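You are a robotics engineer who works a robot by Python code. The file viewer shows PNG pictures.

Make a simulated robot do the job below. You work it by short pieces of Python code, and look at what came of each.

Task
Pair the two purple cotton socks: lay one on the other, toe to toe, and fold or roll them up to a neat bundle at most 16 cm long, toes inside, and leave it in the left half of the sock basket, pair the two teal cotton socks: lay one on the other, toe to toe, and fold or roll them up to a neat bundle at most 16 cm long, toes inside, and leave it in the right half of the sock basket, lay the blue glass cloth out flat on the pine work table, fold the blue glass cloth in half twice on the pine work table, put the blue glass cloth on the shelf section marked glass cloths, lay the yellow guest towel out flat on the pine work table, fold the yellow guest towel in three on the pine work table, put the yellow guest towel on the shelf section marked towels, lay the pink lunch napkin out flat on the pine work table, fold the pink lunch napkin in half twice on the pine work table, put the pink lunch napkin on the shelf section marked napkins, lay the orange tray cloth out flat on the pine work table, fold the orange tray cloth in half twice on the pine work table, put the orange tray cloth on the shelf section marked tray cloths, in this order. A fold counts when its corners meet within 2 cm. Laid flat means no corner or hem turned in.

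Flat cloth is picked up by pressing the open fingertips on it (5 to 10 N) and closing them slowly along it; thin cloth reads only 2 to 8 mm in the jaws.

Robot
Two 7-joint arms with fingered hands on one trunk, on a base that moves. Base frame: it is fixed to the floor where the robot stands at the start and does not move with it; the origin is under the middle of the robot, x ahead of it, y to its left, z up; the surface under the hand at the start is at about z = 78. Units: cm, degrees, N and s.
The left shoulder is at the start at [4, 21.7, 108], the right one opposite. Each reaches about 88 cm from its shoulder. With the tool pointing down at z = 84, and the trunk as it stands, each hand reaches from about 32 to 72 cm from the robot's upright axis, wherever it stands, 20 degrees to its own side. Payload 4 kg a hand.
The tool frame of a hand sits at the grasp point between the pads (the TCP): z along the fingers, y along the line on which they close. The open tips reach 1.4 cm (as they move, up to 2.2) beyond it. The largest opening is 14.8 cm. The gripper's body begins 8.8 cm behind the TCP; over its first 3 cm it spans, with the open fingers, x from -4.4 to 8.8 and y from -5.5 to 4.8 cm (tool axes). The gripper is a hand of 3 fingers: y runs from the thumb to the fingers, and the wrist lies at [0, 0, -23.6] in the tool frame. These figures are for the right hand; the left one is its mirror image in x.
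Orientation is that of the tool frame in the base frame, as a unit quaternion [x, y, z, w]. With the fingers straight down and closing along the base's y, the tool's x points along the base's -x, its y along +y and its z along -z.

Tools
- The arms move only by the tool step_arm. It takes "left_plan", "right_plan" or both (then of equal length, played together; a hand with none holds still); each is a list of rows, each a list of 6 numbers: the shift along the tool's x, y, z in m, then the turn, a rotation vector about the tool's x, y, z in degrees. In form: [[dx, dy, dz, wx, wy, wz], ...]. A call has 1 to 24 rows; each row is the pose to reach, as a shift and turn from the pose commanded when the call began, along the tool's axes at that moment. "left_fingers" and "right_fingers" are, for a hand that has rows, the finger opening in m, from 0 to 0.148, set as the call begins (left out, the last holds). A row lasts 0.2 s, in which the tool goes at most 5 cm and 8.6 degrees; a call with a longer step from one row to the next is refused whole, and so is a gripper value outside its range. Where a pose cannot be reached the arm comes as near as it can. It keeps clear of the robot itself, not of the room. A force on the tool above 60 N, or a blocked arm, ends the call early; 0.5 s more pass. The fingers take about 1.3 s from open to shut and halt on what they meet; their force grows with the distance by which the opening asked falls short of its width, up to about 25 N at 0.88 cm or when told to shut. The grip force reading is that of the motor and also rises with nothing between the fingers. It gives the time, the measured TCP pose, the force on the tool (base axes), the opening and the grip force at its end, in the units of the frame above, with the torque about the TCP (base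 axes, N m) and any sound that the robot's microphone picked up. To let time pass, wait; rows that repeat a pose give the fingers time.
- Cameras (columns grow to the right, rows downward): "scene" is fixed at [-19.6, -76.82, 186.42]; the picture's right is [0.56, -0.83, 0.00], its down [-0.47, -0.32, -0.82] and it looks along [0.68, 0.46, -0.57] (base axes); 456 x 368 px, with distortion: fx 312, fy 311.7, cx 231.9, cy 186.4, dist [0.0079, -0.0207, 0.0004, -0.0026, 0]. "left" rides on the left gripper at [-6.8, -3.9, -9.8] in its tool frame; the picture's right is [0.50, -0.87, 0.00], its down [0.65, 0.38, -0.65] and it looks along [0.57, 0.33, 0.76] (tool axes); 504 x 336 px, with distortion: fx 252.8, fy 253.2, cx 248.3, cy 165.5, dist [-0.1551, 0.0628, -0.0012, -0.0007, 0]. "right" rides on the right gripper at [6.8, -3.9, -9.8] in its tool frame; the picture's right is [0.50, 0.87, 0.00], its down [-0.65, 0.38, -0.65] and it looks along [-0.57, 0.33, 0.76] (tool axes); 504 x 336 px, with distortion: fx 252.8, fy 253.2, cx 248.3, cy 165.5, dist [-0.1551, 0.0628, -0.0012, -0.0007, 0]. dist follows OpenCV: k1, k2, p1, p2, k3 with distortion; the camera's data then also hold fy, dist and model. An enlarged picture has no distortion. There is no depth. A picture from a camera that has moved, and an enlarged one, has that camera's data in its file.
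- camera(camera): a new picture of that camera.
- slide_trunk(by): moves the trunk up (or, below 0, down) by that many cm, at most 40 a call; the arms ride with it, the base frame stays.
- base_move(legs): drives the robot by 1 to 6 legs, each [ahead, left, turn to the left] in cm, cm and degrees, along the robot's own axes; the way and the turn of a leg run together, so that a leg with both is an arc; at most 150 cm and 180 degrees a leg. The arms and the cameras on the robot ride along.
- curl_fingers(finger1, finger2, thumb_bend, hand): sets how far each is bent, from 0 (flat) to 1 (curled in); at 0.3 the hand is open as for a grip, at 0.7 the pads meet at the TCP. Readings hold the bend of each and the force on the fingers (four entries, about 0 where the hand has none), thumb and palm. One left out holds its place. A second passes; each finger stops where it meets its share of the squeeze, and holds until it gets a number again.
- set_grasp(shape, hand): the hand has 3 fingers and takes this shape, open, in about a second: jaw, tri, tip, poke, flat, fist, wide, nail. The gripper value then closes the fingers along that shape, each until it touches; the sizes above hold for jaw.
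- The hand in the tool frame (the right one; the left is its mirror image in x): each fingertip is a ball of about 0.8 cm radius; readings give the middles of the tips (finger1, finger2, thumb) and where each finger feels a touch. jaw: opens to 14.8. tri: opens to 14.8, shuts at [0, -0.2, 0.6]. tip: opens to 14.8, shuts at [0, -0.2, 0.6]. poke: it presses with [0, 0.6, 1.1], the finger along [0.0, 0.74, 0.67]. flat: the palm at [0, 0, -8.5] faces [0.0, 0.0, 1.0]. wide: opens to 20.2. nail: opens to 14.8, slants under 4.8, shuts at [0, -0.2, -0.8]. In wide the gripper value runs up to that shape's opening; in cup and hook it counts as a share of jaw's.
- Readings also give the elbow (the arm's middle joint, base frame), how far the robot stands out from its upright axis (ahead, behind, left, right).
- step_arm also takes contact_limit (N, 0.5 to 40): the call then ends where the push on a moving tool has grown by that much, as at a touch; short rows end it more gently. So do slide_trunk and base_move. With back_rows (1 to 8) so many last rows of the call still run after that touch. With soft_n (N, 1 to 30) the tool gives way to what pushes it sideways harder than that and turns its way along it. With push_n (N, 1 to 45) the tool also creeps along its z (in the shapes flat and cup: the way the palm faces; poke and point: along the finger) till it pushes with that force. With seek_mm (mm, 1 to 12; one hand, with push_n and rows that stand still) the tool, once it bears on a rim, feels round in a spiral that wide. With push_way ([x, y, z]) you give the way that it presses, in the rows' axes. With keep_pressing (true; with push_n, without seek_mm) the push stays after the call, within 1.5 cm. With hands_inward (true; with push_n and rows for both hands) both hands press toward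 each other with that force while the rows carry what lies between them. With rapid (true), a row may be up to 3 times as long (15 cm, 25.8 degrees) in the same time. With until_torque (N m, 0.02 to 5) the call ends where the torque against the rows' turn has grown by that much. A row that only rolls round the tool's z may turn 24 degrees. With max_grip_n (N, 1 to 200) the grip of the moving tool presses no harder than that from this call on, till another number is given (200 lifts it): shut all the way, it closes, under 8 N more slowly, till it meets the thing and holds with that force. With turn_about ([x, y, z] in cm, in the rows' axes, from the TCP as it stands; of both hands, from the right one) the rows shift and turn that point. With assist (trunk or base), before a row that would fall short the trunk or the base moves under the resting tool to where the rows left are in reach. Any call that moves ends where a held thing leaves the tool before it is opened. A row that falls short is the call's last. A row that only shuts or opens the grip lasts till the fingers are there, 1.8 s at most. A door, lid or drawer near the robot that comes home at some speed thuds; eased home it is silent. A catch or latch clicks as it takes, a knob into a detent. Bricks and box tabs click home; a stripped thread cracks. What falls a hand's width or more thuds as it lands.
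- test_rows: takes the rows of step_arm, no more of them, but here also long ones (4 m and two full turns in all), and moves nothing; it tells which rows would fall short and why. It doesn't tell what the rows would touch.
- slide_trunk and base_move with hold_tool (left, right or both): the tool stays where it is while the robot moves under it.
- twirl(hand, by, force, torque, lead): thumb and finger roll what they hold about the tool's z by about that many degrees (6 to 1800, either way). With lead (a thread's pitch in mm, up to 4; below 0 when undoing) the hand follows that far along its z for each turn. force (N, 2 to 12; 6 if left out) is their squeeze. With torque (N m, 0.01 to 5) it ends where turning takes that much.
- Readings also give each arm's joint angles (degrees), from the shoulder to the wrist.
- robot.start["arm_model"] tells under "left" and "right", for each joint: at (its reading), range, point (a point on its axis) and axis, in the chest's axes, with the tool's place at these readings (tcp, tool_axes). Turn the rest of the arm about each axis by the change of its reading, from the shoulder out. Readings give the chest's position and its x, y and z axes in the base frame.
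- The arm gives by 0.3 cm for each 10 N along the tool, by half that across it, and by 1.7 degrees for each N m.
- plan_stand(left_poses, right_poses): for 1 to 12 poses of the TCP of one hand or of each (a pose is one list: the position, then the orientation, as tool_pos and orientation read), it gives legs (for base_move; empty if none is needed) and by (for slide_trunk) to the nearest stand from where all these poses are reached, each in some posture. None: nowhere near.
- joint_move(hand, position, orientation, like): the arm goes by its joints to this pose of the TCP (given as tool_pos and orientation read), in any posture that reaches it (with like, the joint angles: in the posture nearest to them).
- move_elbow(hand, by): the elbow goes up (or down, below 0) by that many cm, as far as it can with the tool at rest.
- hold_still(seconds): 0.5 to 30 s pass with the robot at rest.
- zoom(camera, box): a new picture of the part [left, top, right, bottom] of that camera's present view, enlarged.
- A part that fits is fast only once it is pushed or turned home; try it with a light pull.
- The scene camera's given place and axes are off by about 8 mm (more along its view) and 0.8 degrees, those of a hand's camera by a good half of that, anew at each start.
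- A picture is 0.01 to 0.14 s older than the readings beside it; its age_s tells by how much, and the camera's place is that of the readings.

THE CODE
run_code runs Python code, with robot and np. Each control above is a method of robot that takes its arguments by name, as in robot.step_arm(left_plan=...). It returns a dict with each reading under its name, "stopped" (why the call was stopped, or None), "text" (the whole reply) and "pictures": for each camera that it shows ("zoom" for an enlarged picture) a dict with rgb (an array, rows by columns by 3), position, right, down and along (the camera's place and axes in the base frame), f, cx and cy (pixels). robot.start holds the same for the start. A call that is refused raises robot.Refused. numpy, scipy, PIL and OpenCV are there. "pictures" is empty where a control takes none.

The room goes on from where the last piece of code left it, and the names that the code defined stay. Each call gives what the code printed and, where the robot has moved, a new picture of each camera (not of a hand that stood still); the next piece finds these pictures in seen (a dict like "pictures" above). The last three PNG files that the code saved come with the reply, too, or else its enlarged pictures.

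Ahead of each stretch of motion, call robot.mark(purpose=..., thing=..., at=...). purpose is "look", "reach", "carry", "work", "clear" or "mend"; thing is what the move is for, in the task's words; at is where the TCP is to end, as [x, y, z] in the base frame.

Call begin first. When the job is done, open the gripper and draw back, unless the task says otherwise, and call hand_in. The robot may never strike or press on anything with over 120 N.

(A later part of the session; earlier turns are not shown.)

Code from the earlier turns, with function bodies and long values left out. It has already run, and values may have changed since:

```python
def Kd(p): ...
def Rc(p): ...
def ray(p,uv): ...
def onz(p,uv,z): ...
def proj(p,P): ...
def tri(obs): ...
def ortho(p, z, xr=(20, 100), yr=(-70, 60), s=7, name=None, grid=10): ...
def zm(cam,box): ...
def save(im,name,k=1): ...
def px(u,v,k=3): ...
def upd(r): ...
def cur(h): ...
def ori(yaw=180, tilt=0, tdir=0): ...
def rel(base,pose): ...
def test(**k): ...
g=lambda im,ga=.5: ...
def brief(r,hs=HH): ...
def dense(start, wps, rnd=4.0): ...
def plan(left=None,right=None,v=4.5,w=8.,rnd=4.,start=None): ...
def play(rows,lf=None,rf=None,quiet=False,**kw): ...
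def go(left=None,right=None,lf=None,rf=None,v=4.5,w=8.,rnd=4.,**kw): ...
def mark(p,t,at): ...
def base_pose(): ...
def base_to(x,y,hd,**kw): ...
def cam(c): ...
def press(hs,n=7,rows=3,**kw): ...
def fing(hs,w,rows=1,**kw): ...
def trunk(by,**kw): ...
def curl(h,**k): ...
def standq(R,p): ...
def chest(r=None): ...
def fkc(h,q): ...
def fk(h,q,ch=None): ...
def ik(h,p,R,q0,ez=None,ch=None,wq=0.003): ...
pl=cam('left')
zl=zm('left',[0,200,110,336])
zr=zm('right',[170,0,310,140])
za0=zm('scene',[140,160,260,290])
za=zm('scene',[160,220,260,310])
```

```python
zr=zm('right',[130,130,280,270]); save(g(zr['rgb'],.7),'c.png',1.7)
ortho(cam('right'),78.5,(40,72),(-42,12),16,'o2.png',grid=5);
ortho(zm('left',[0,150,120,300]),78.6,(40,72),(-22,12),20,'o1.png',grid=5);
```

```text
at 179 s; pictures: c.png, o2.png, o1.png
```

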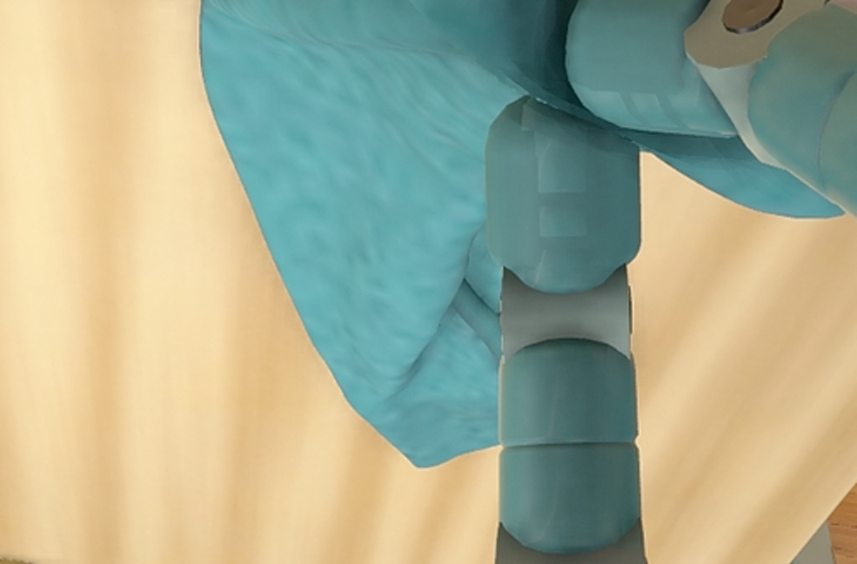

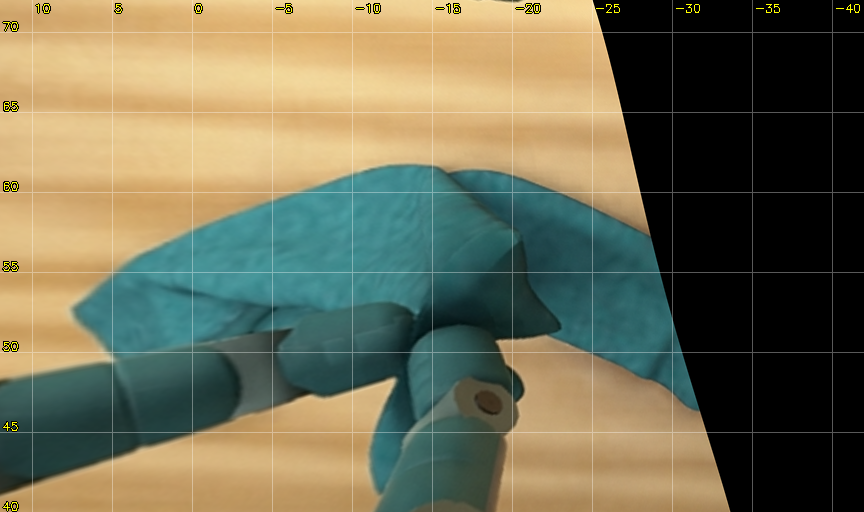

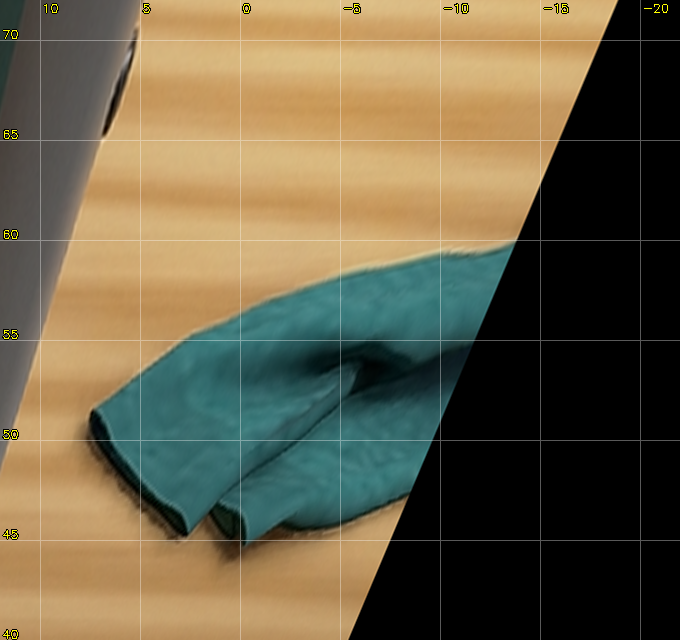

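```python
W=[((51.5,-28.5,91.5),ori(165)),((50.8,-31,87),ori(158))]
r=test(right=W+[((50.7,-33.2,80.3),ori(150))])
r=go(right=W,v=2,w=4,rnd=2)
za=zm('scene',[160,220,260,310]); save(g(za['rgb'],.7),'a.png',1.7)
ortho(cam('right'),78.5,(40,72),(-42,12),16,'o2.png',grid=5);
ortho(zm('left',[0,150,120,300]),78.6,(40,72),(-22,12),20,'o1.png',grid=5);
```

```text
every row is in reach
right fingertips at the last pose, as now bent (base frame): [[50.1, -33.8, 80.0], [51.0, -32.3, 80.0], [59.3, -38.0, 80.6]]
R p [50.73, -30.94, 86.98] F [0.1, -0.7, 0.6] w 8.58 g 0.0 q [-60, 42, 52, 128, -153, 111, 37] el [31, -51, 112]
at 181 s; pictures: scene, right, a.png, o2.png, o1.png
```

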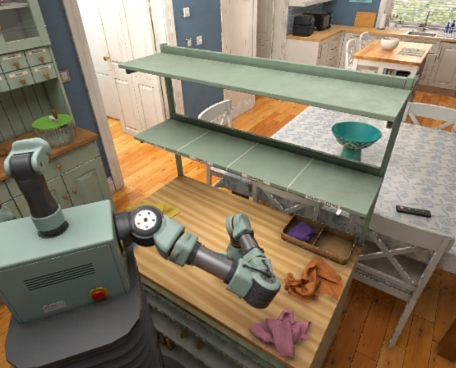

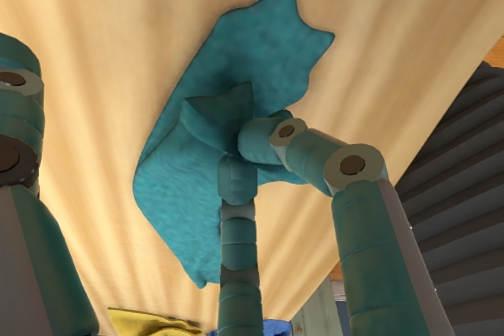

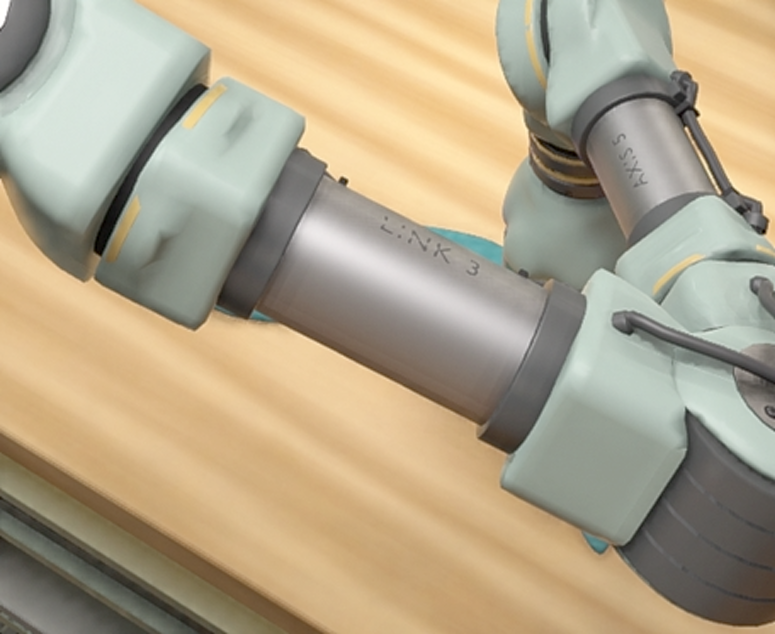

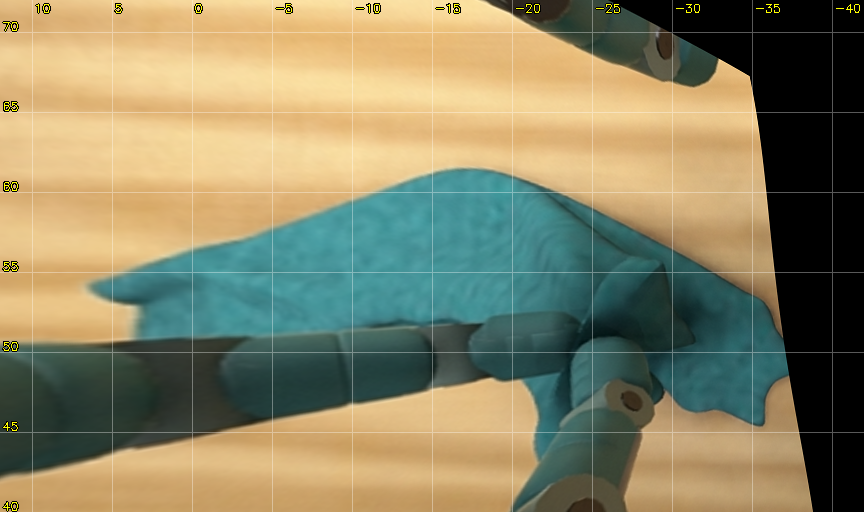

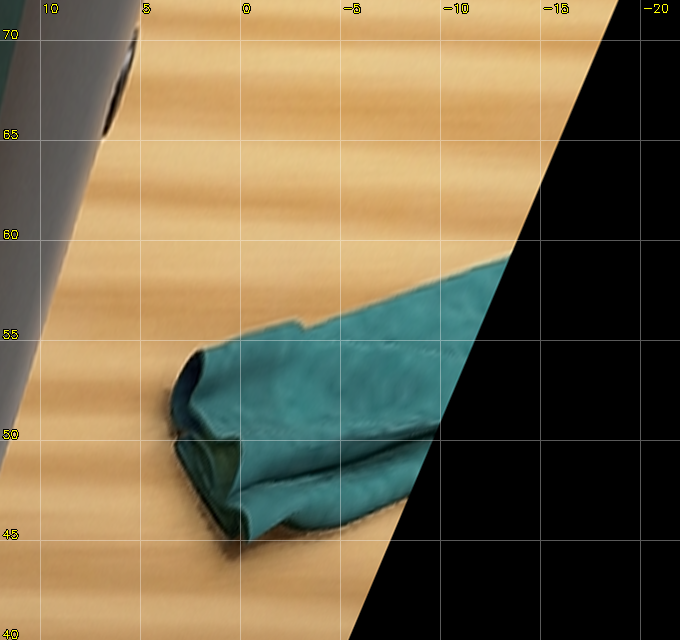

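```python
go(right=[((50.8,-32.6,80.1),ori(150))],v=2.2)
r=press('right',2,rows=4)
mark('clear','teal cotton sock',[56,-19,88])
curl('right',finger1=.56,finger2=.66)
p1=cam('right')
mark('reach','teal cotton socks',[56,-19,90])
r=go(right=[((50.8,-32.8,83.5),ori(150)),((55,-24,92),ori(172))],v=4,rnd=2)
za=zm('scene',[160,220,260,310]); save(g(za['rgb'],.7),'a.png',1.7)
save(p1['rgb'],'b.png',1.5)
ortho(cam('right'),78.5,(40,72),(-42,12),16,'o2.png',grid=5);
```

```text
R p [50.86, -32.46, 80.04] F [-0.3, 0.2, 0.6] w 8.58 g 0.1 q [-54, 37, 44, 119, -158, 103, 41] el [29, -50, 108]
R p [50.92, -32.42, 79.94] F [-0.7, 0.1, 0.5] w 8.58 g 0.0 q [-54, 37, 43, 119, -158, 103, 41] el [29, -50, 107]
right bend [0.57, 0.67, 0.31] tips [[2.78, 1.7, 0.56], [-1.29, 0.72, 0.59], [0.01, -9.92, -0.29]] w 10.41 g 0.1 ff [0.0, 0.0, 0.0, 0.1, 0.0, 0.0] F [0.2, -0.5, 0.5] None
R p [54.92, -23.92, 92.1] F [-0.1, 0.6, -0.5] w 10.5 g 0.0 q [-57, 58, 52, 128, -146, 115, 35] el [41, -48, 115]
at 186 s; pictures: scene, right, a.png, b.png, o2.png
```

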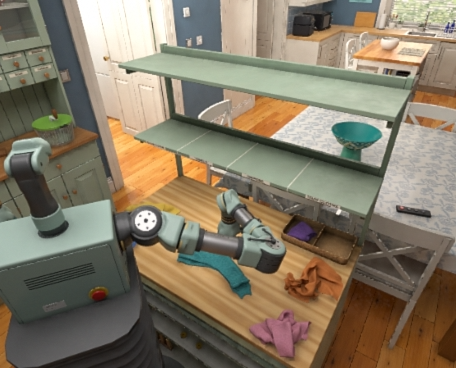

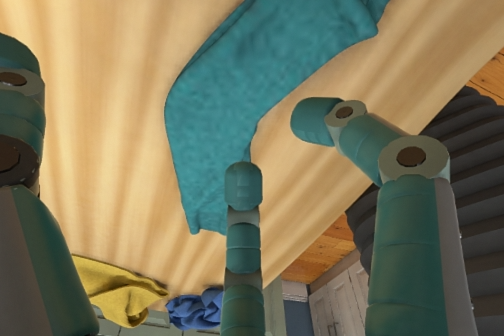

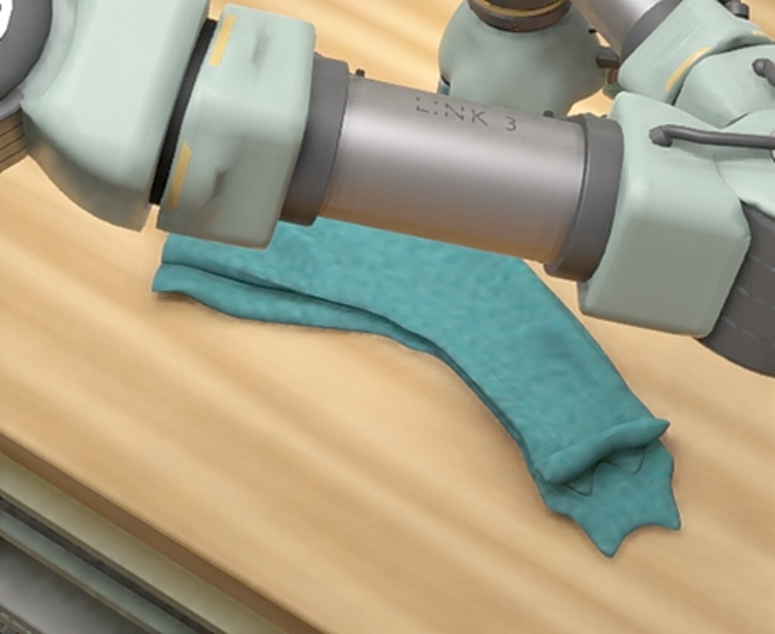

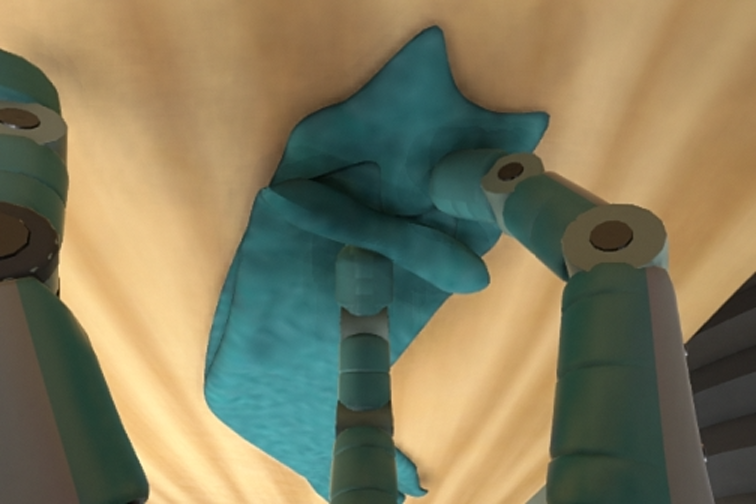

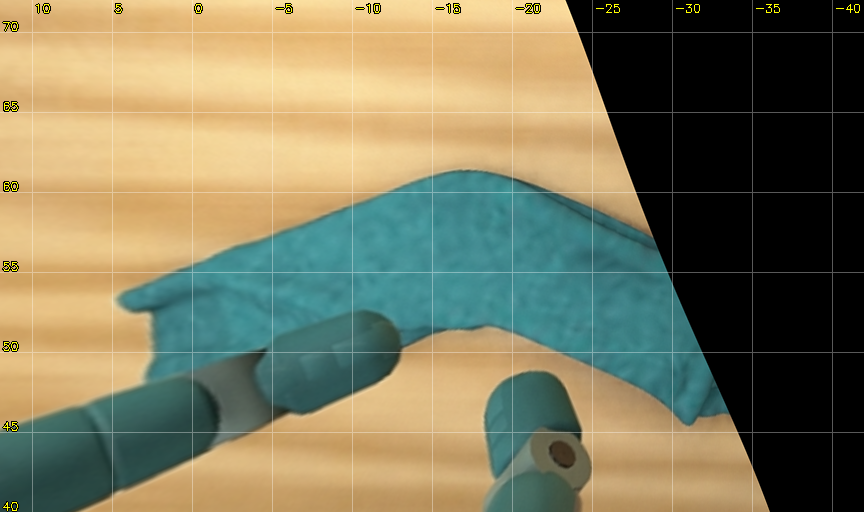

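```python
mark('reach','teal cotton socks',[53.7,-19.8,79.7])
curl('right',finger1=.2,finger2=.55,thumb_bend=.55)
r=go(right=[((53.7,-19.8,84),ori(110))])
r=curl('right',finger1=.2,finger2=.55,thumb_bend=.55)
test(right=[((53.7,-19.8,79.6),ori(110)),((53,-7,98),ori(115)),((53,-11.5,95.5),ori(115,5,90)),((53,-30,81.3),ori(115,22,90))])
ortho(cam('right'),78.6,(42,68),(-34,0),25,'o2.png',grid=5);
```

```text
right bend [0.33, 0.55, 0.56] tips [[6.61, 3.85, 0.57], [-3.14, 1.73, 0.61], [0.1, -4.65, 0.91]] w 9.22 g 0.1 ff [0.0, 0.1, 0.0, 0.0, 0.1, 0.1] F [0.0, -0.5, -0.1] None
R p [53.9, -19.98, 83.96] F [0.3, 0.8, -0.3] w 10.02 g 0.0 q [-40, 56, 27, 124, -156, 108, 104] el [41, -45, 109]
right bend [0.2, 0.55, 0.55] tips [[8.09, 4.62, 0.01], [-3.14, 1.73, 0.61], [-0.05, -3.48, 0.6]] w 10.02 g 0.0 ff [0.0, 0.0, 0.0, 0.1, 0.0, 0.1] F [-0.2, 1.0, 0.3] None
every row is in reach
right fingertips at the last pose, as now bent (base frame): [[43.6, -29.1, 81.5], [55.0, -27.0, 81.7], [54.4, -32.7, 79.5]]
at 191 s; pictures: scene, right, o2.png
```

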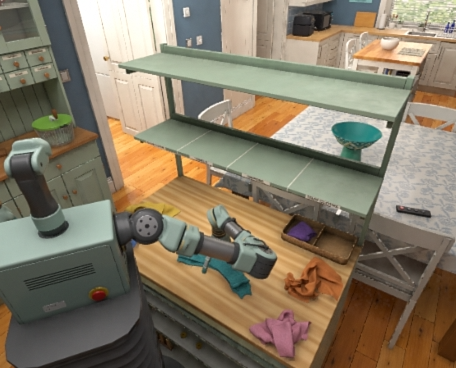

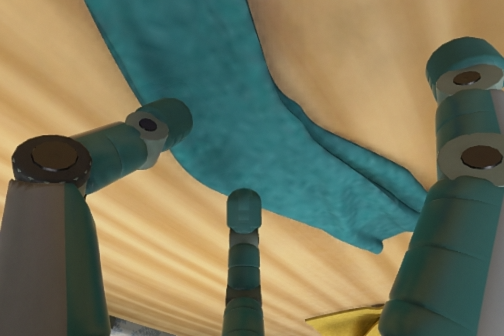

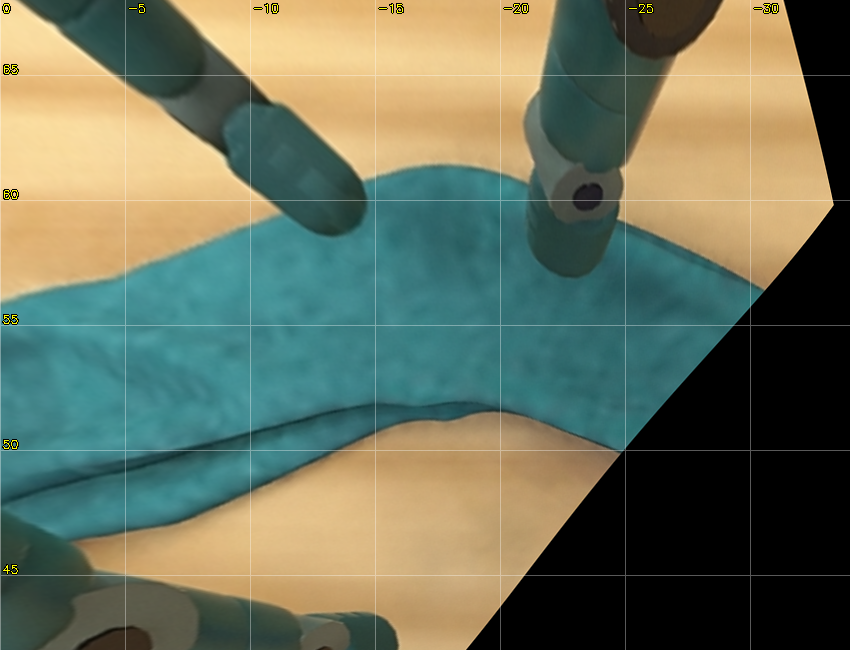

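```python
def lift(h,extra=()):
    p,R=cur(h)
    return {h:[(p+[0,0,dz],R) for dz in (.2,.5,1,2)]+[(p+np.array(e),R) for e in extra]}
mark('work','teal cotton socks',[54,-7,98])
go(right=[((54.6,-19.8,80.1),ori(112))],v=2.5)
r=press('right',8,rows=5)
curl('right',finger2=.75,thumb_bend=.75)
p2=cam('right')
r=play(lift('right',[(0,.7,4),(0,2,6.3),(0,4,9),(0,6,11.5),(-.2,8,14),(-.4,10,16),(-.5,11.7,17.7),(-.6,12.6,18.6)])); print(r['right_bend'],r['right_fingertips'])
za=zm('scene',[150,190,250,290]); save(g(za['rgb'],.7),'a.png',1.5)
save(p2['rgb'],'l.png',1.5)
save(g(zm('left',[0,180,120,336])['rgb'],.7),'b.png',1.5)
```

```text
R p [54.45, -19.74, 80.1] F [-0.7, -0.1, 0.2] w 10.02 g 0.1 q [-39, 58, 18, 118, -153, 97, 108] el [42, -44, 110]
R p [54.57, -19.74, 79.65] F [-0.3, -1.1, 7.7] w 10.02 g 0.1 q [-38, 58, 17, 117, -153, 96, 108] el [42, -44, 110]
right bend [0.2, 0.66, 0.7] tips [[8.09, 4.62, 0.01], [-1.36, 0.93, 0.53], [-0.01, -0.52, 0.35]] w 8.09 g 0.1 ff [0.0, 0.0, 0.1, 0.0, 0.1, 0.1] F [1.0, 0.5, 7.2] None
R p [53.98, -7.36, 98.02] F [0.8, 1.0, -0.3] w 8.05 g 0.1 q [14, 77, -13, 130, -142, 122, 122] el [54, -35, 118]
[0.2, 0.66, 0.71] [[8.09, 4.62, 0.01], [-1.34, 0.9, 0.63], [0.02, -0.43, 0.27]]
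at 199 s; pictures: scene, right, a.png, l.png, b.png
```

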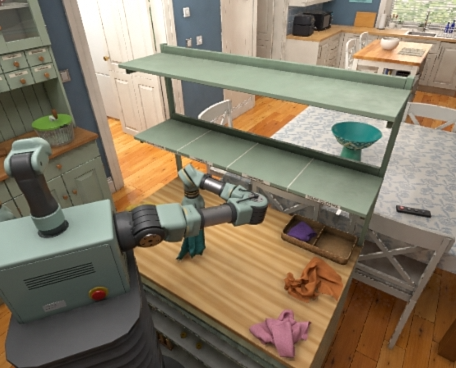

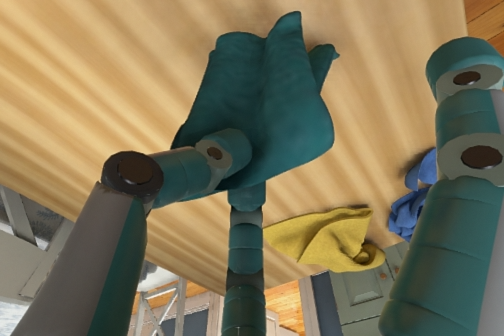

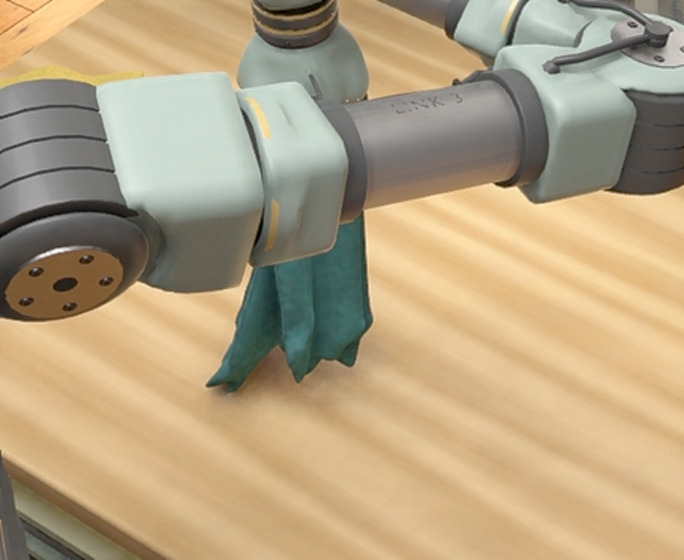

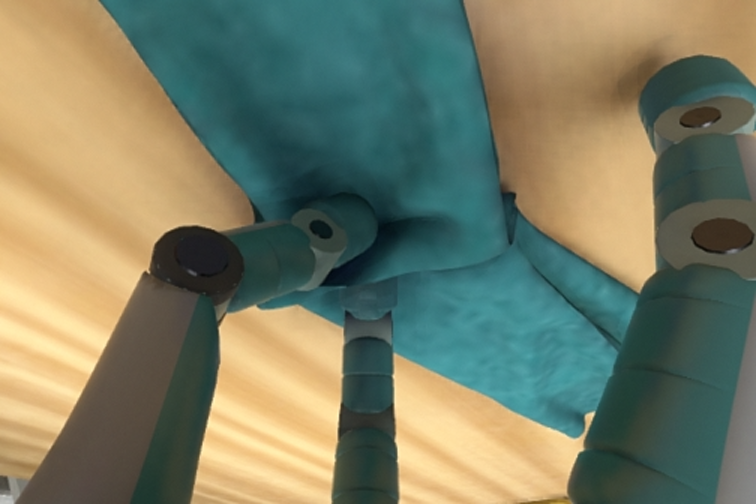

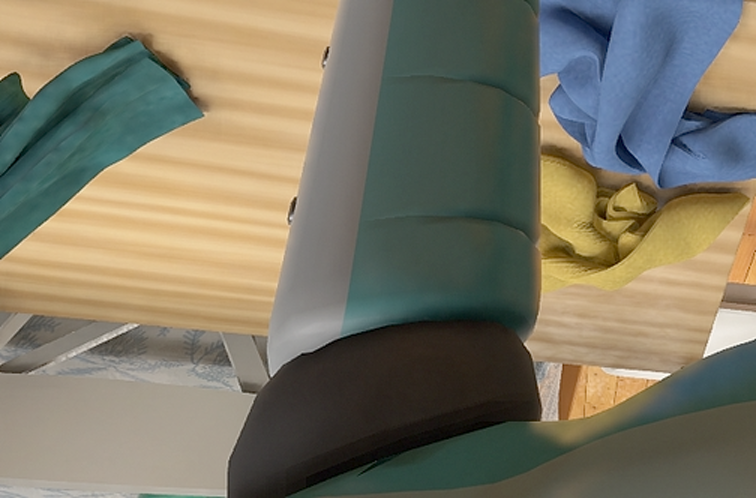

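```python
mark('work','teal cotton socks',[54,-31.5,81.3])
W=[((54,-12.5,96),ori(115,5,90)),((54,-31.5,81.3),ori(118,20,90))]
r=test(right=W)
r=go(right=W,v=2.5,rnd=3)
p1=cam('right')
mark('clear','teal cotton socks',[52,-21,90])
curl('right',finger2=.6,thumb_bend=.6)
mark('reach','teal cotton socks',[52,-22,89])
r=go(right=[((54,-32.5,85),ori(118,16,90)),((51,-23,90),ori(120))],rnd=3)
curl('right',finger2=.52,thumb_bend=.52)
za=zm('scene',[170,220,270,310]); 
save(g(za['rgb'],.7),'a.png',1.5); save(p1['rgb'],'l.png',1.5)
ortho(cam('right'),78.9,(42,66),(-38,-4),25,'o2.png',grid=5);
```

```text
every row is in reach
right fingertips at the last pose, as now bent (base frame): [[44.8, -31.0, 81.3], [54.9, -29.8, 81.1], [54.4, -31.5, 80.8]]
R p [54.2, -31.17, 81.18] F [0.1, 0.0, 0.2] w 8.05 g 0.0 q [-53, 35, 52, 106, -131, 91, 58] el [28, -50, 108]
right bend [0.2, 0.6, 0.6] tips [[8.09, 4.62, 0.01], [-2.34, 1.23, 0.67], [0.0, -2.6, 0.58]] w 9.38 g 0.1 ff [0.0, 0.1, 0.1, 0.0, 0.0, 0.0] F [0.6, 0.0, 0.7] None
R p [51.05, -23.1, 90.18] F [-0.6, 0.5, 1.0] w 9.42 g 0.1 q [-57, 56, 47, 134, -150, 112, 94] el [39, -49, 114]
right bend [0.2, 0.53, 0.52] tips [[8.09, 4.62, 0.01], [-3.47, 1.99, 0.64], [0.08, -4.08, 0.67]] w 10.44 g 0.0 ff [0.0, 0.0, 0.1, 0.0, 0.0, 0.0] F [-0.3, -0.3, 0.4] None
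at 208 s; pictures: scene, right, a.png, l.png, o2.png
```

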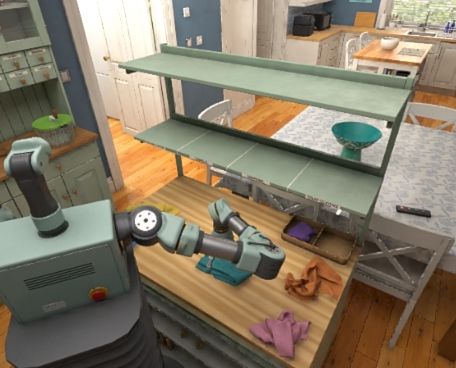

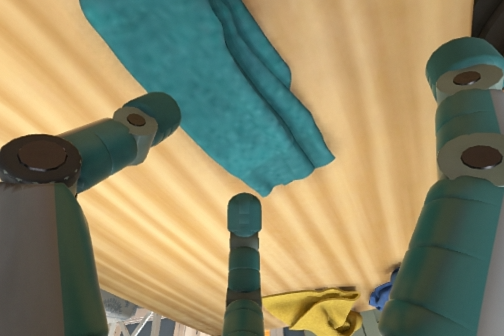

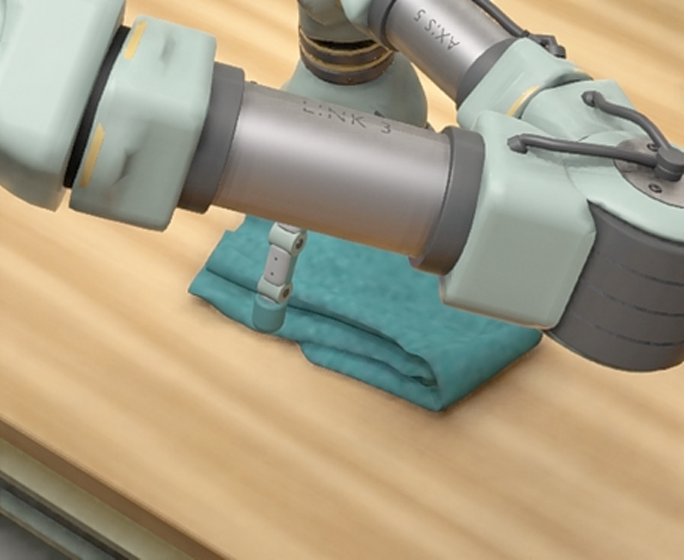

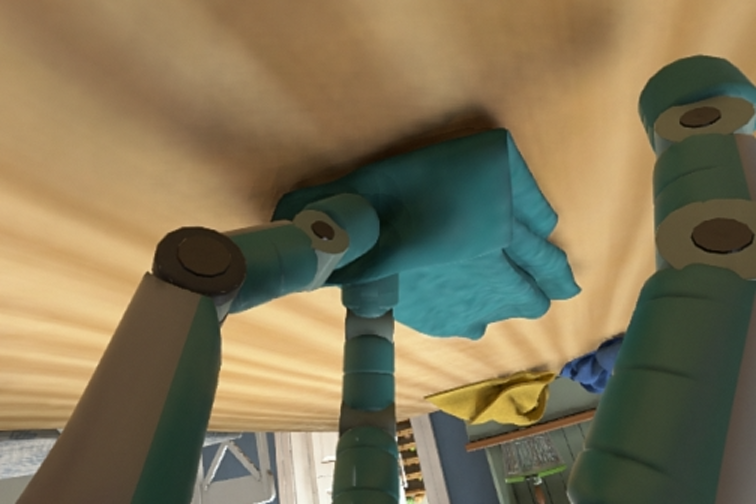

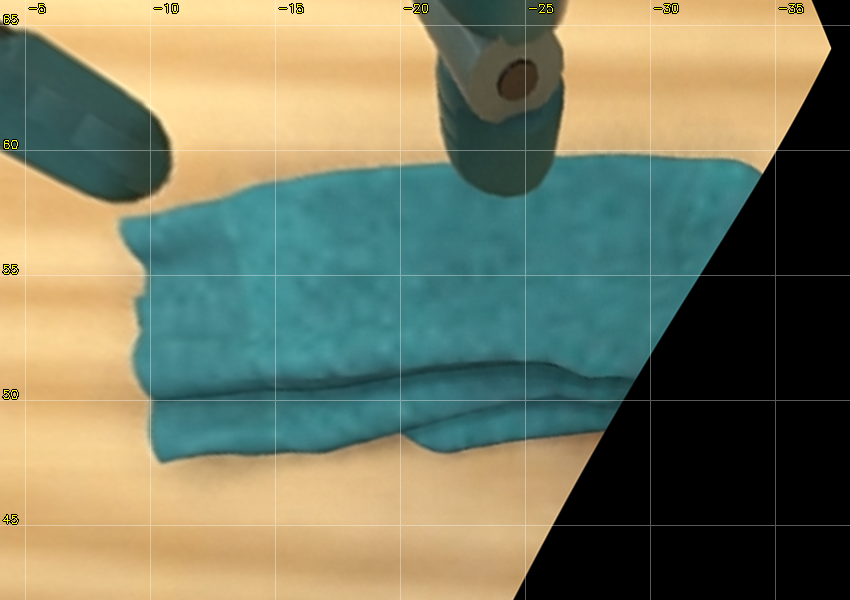

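```python
mark('work','teal cotton socks',[52.2,-22,96.5])
go(right=[((52.2,-22,80.5),ori(122))],v=3)
r=press('right',9,rows=6)
p1=cam('right')
curl('right',finger2=.75,thumb_bend=.75)
p2=cam('right')
r=play(lift('right',[(0,0,z) for z in (4,6.5,9,11.5,14,16,17)])); print(r['right_bend'],r['right_fingertips'])
save(np.hstack([p1['rgb'],p2['rgb']]),'l.png',1.5)
za=zm('scene',[170,200,270,300]); 
save(g(za['rgb'],.7),'a.png',1.5)
```

```text
R p [51.89, -21.88, 80.43] F [-0.7, 0.2, 1.2] w 10.44 g 0.1 q [-45, 54, 24, 122, -156, 99, 95] el [39, -46, 109]
R p [52.1, -21.97, 80.01] F [-1.0, -0.5, 8.0] w 10.45 g 0.0 q [-45, 53, 23, 122, -156, 99, 95] el [39, -46, 109]
right bend [0.2, 0.63, 0.67] tips [[8.09, 4.62, 0.01], [-1.8, 1.25, 0.63], [-0.03, -1.23, 0.51]] w 8.48 g 0.0 ff [0.1, 0.0, 0.1, 0.0, 0.1, 0.0] F [2.3, -0.4, 8.0] None
R p [51.93, -21.92, 96.8] F [0.2, -0.1, -1.1] w 8.11 g 0.1 q [-57, 61, 59, 137, -145, 125, 89] el [42, -48, 116]
[0.2, 0.63, 0.7] [[8.09, 4.62, 0.01], [-1.61, 1.38, 0.81], [0.01, -0.58, 0.45]]
at 216 s; pictures: scene, right, l.png, a.png
```

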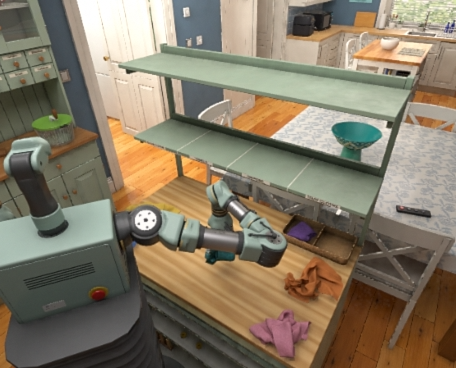

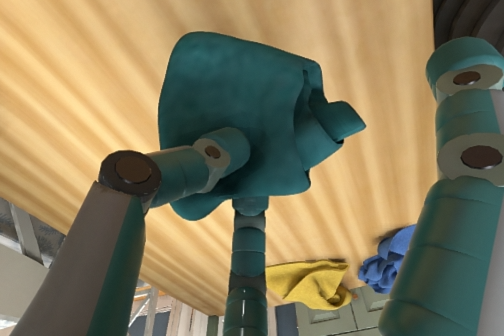

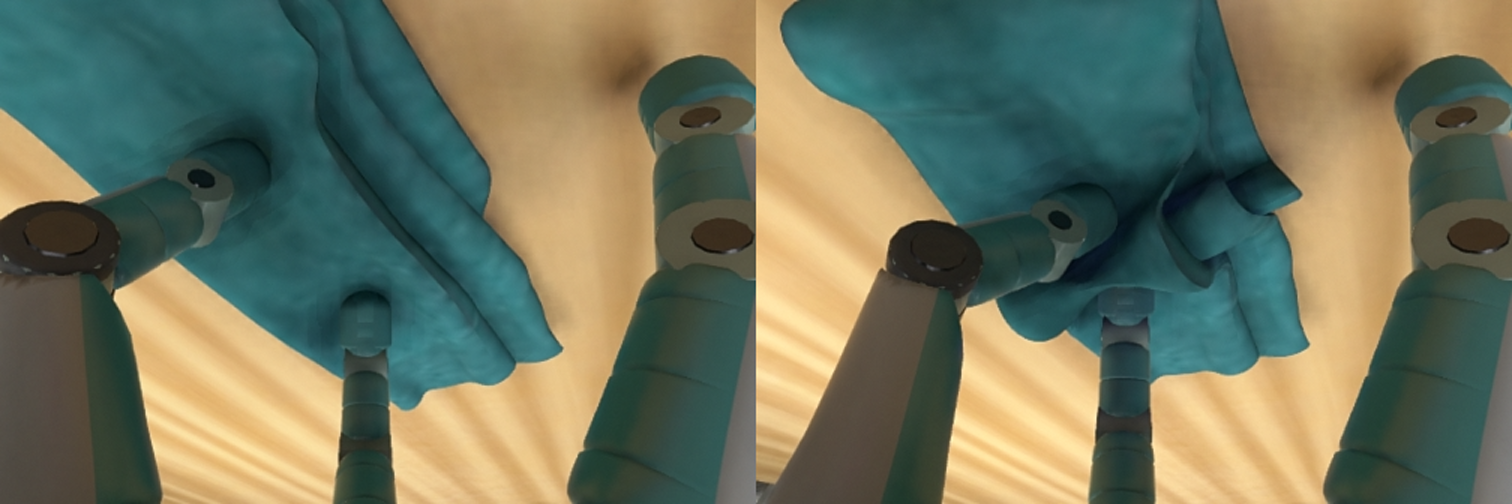

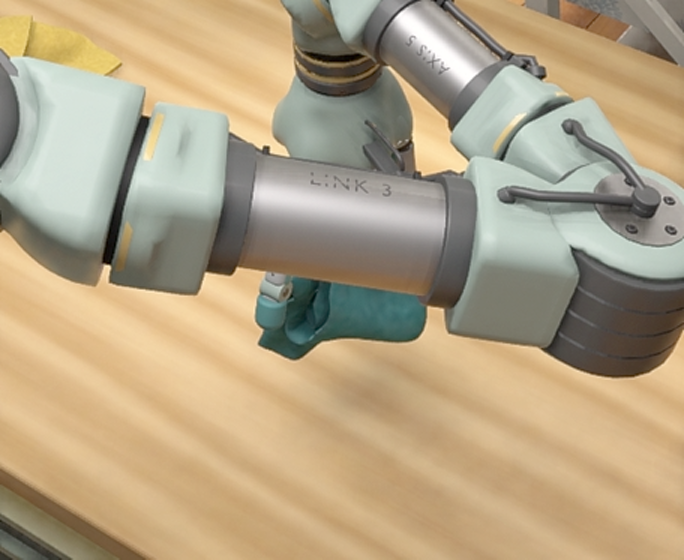

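```python
mark('carry','teal cotton socks',[80,-58,96.5])
go(right=[((62,-20,100),ori(165,12,10))],v=3.5)
base_to(2,-32,54)
r=trunk(-13,hold_tool='right'); brief(r)
curl('right',finger1=.35)
W=[((80,-58,96.5),ori(216,48,6))]
W2=[((87,-57.8,94.7),ori(216,56,6)),((96.8,-57,90),ori(216,58,6)),((94.5,-57.3,87.5),ori(216,52,6)),((88.2,-58,84.6),ori(216,37,6))]
r=test(right=W+W2)
```

```text
R p [62.31, -20.06, 100.01] F [0.7, 0.2, -0.4] w 8.01 g 0.1 q [-54, 67, 61, 126, -148, 118, 44] el [45, -46, 118]
base [1.95, -31.88, 54.0] None
chest [2.08, -32.09, 112.93] None
L p [4.28, 17.6, 90.67] F [-0.6, -0.6, 0.2] w 3.37 g 0.0 q [83, 56, -78, 120, -132, 120, 102] el [-24, 19, 111]
R p [61.9, -43.33, 99.97] F [-0.1, -0.3, -0.2] w 8.02 g 0.0 q [-62, 76, 91, 124, -150, 146, 28] el [48, -67, 110]
right bend [0.34, 0.62, 0.71] tips [[6.48, 3.86, 0.64], [-1.86, 1.19, 0.74], [0.1, -0.39, 0.23]] w 6.16 g 0.2 ff [0.0, 0.0, 0.0, 0.0, 0.0, 0.0] F [0.1, -0.4, -0.3] None
every row is in reach
right fingertips at the last pose, as now bent (base frame): [[89.4, -65.3, 84.2], [87.0, -57.1, 83.0], [88.7, -57.7, 84.7]]
at 225 s; pictures: scene, right, left
```

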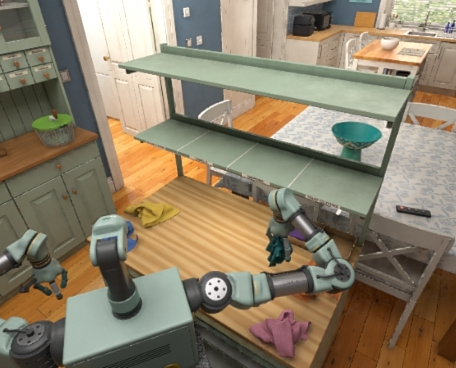

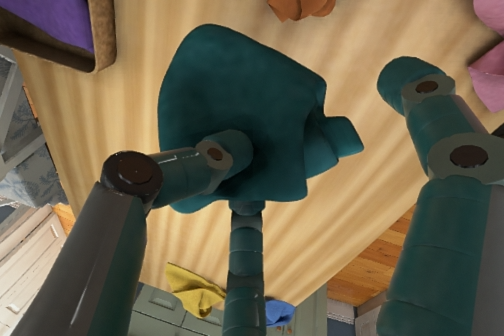

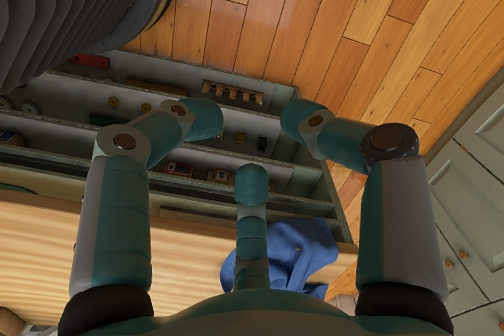

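```python
r=go(right=[((80,-57.5,97),ori(216,48,6))],v=3.5,w=6)
print(r['right_fingertips'])
test(right=W2)
za=zm('scene',[280,180,390,280]); save(g(za['rgb'],.7),'a.png',2)
save(g(cam('right')['rgb'],.7),'b.png',2)
```

```text
R p [80.06, -57.53, 97.16] F [-0.2, 0.5, -0.1] w 5.97 g 0.1 q [-50, 56, 79, 106, -153, 88, -30] el [40, -71, 101]
[[6.34, 3.73, 0.59], [-1.9, 1.09, 0.65], [0.01, -0.32, 0.23]]
every row is in reach
right fingertips at the last pose, as now bent (base frame): [[89.2, -65.1, 84.0], [86.8, -56.9, 82.8], [88.4, -57.7, 84.5]]
at 228 s; pictures: scene, right, a.png, b.png
```

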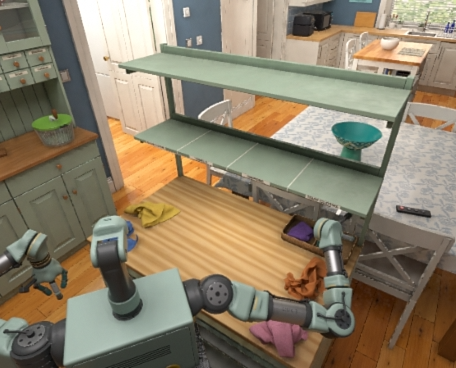

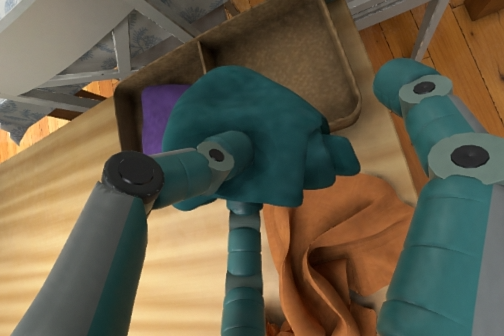

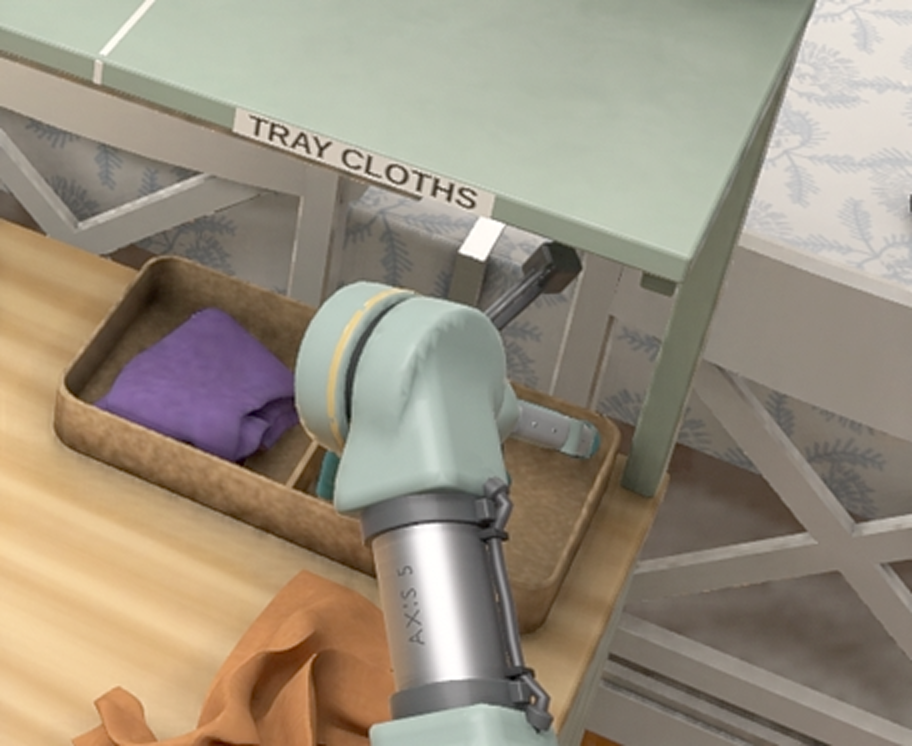

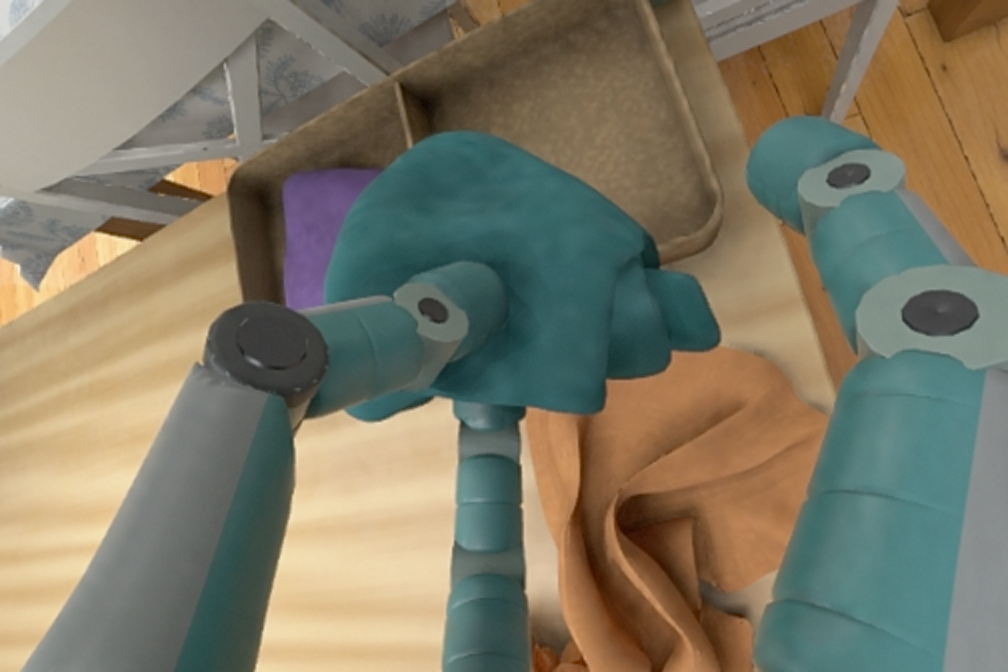

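```python
mark('carry','teal cotton socks',[88.8,-58,85.2])
r=go(right=[((87,-57.6,95),ori(216,56,6)),((97,-57,90.3),ori(216,58,6))],v=2.5,w=5,rnd=4)
p1=cam('right')
if not r['stopped']:
    r=go(right=[((95,-57.3,88),ori(216,52,6)),((88.9,-57.9,85.3),ori(216,37,6))],v=1.8,w=4,rnd=3)
za=zm('scene',[280,180,390,280]); save(g(za['rgb'],.7),'a.png',2)
save(g(np.hstack([p1['rgb'],cam('right')['rgb']]),.7),'b.png',1.6)
```

```text
R p [96.73, -56.92, 90.01] F [-0.9, -0.6, 0.4] w 5.97 g 0.0 q [-18, 68, 40, 62, -140, 47, -32] el [49, -63, 101]
R p [89.05, -57.92, 85.41] F [0.2, -0.1, -0.8] w 5.91 g 0.0 q [-35, 69, 49, 70, -139, 70, -34] el [48, -66, 103]
at 233 s; pictures: scene, right, a.png, b.png
```

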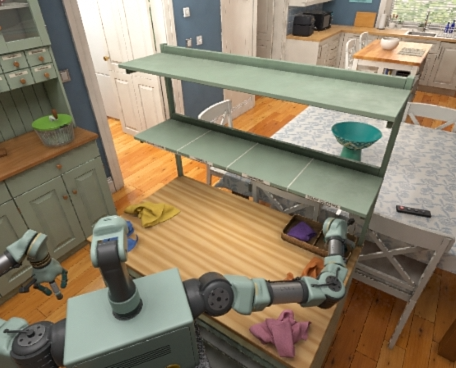

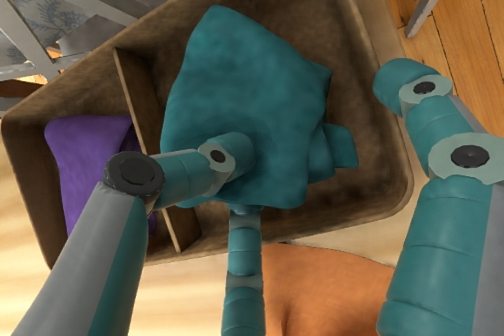

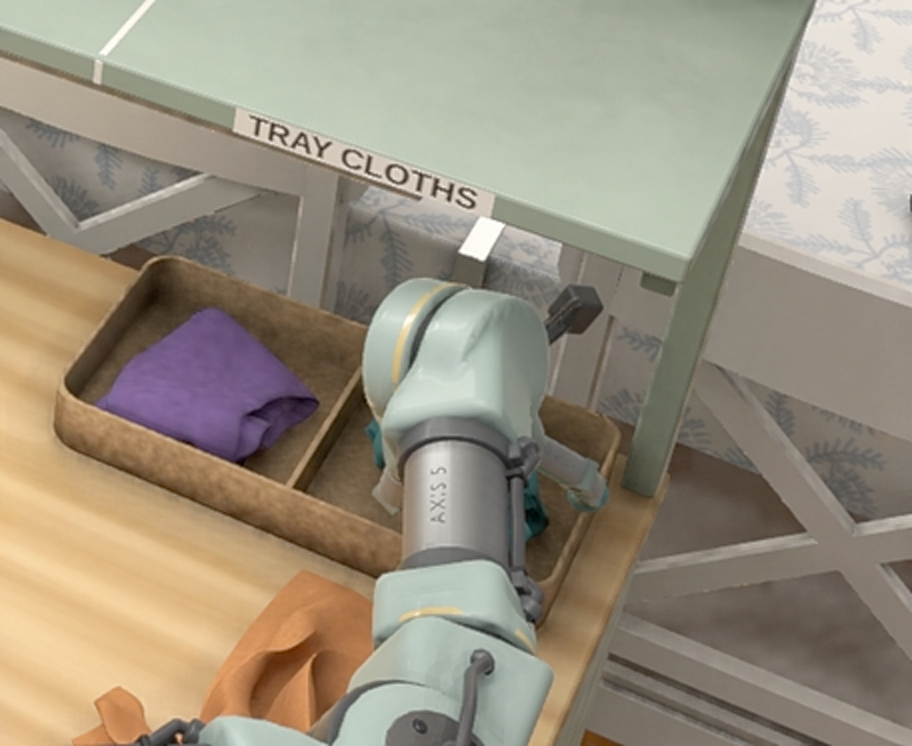

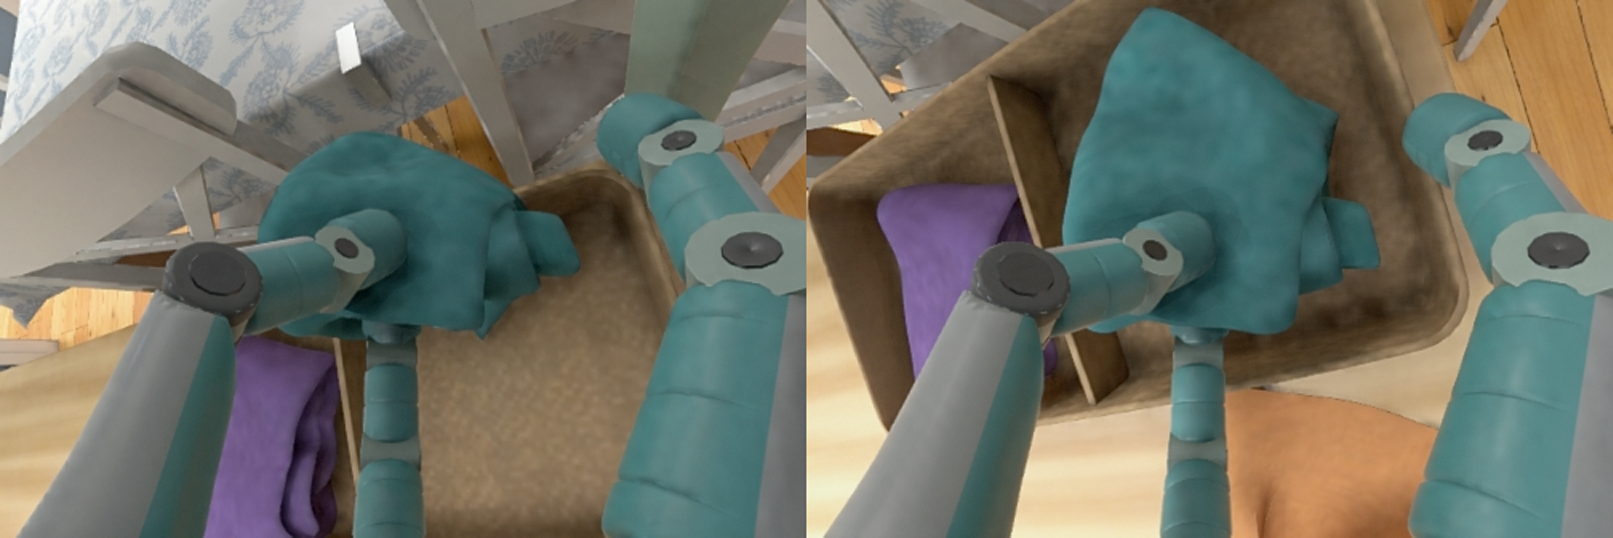

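```python
mark('clear','teal cotton socks',[72,-52,97])
curl('right',finger2=.6,thumb_bend=.55)
r=go(right=[((86,-58.2,88),ori(216,42,6)),((72,-53,97),ori(210,35,6))],v=3,rnd=3)
za=zm('scene',[272,205,368,275]); save(g(za['rgb'],.7),'a.png',2)
save(g(cam('right')['rgb'],.6),'b.png',2)
```

```text
right bend [0.35, 0.6, 0.55] tips [[6.34, 3.73, 0.59], [-2.27, 1.31, 0.61], [0.01, -3.47, 0.61]] w 8.07 g 0.0 ff [0.1, 0.0, 0.0, 0.0, 0.0, 0.0] F [0.3, 0.4, -0.6] None
R p [72.17, -52.93, 97.11] F [-0.5, -0.1, 0.7] w 8.14 g 0.0 q [-59, 59, 85, 118, -153, 110, -20] el [41, -72, 104]
at 237 s; pictures: scene, right, a.png, b.png
```

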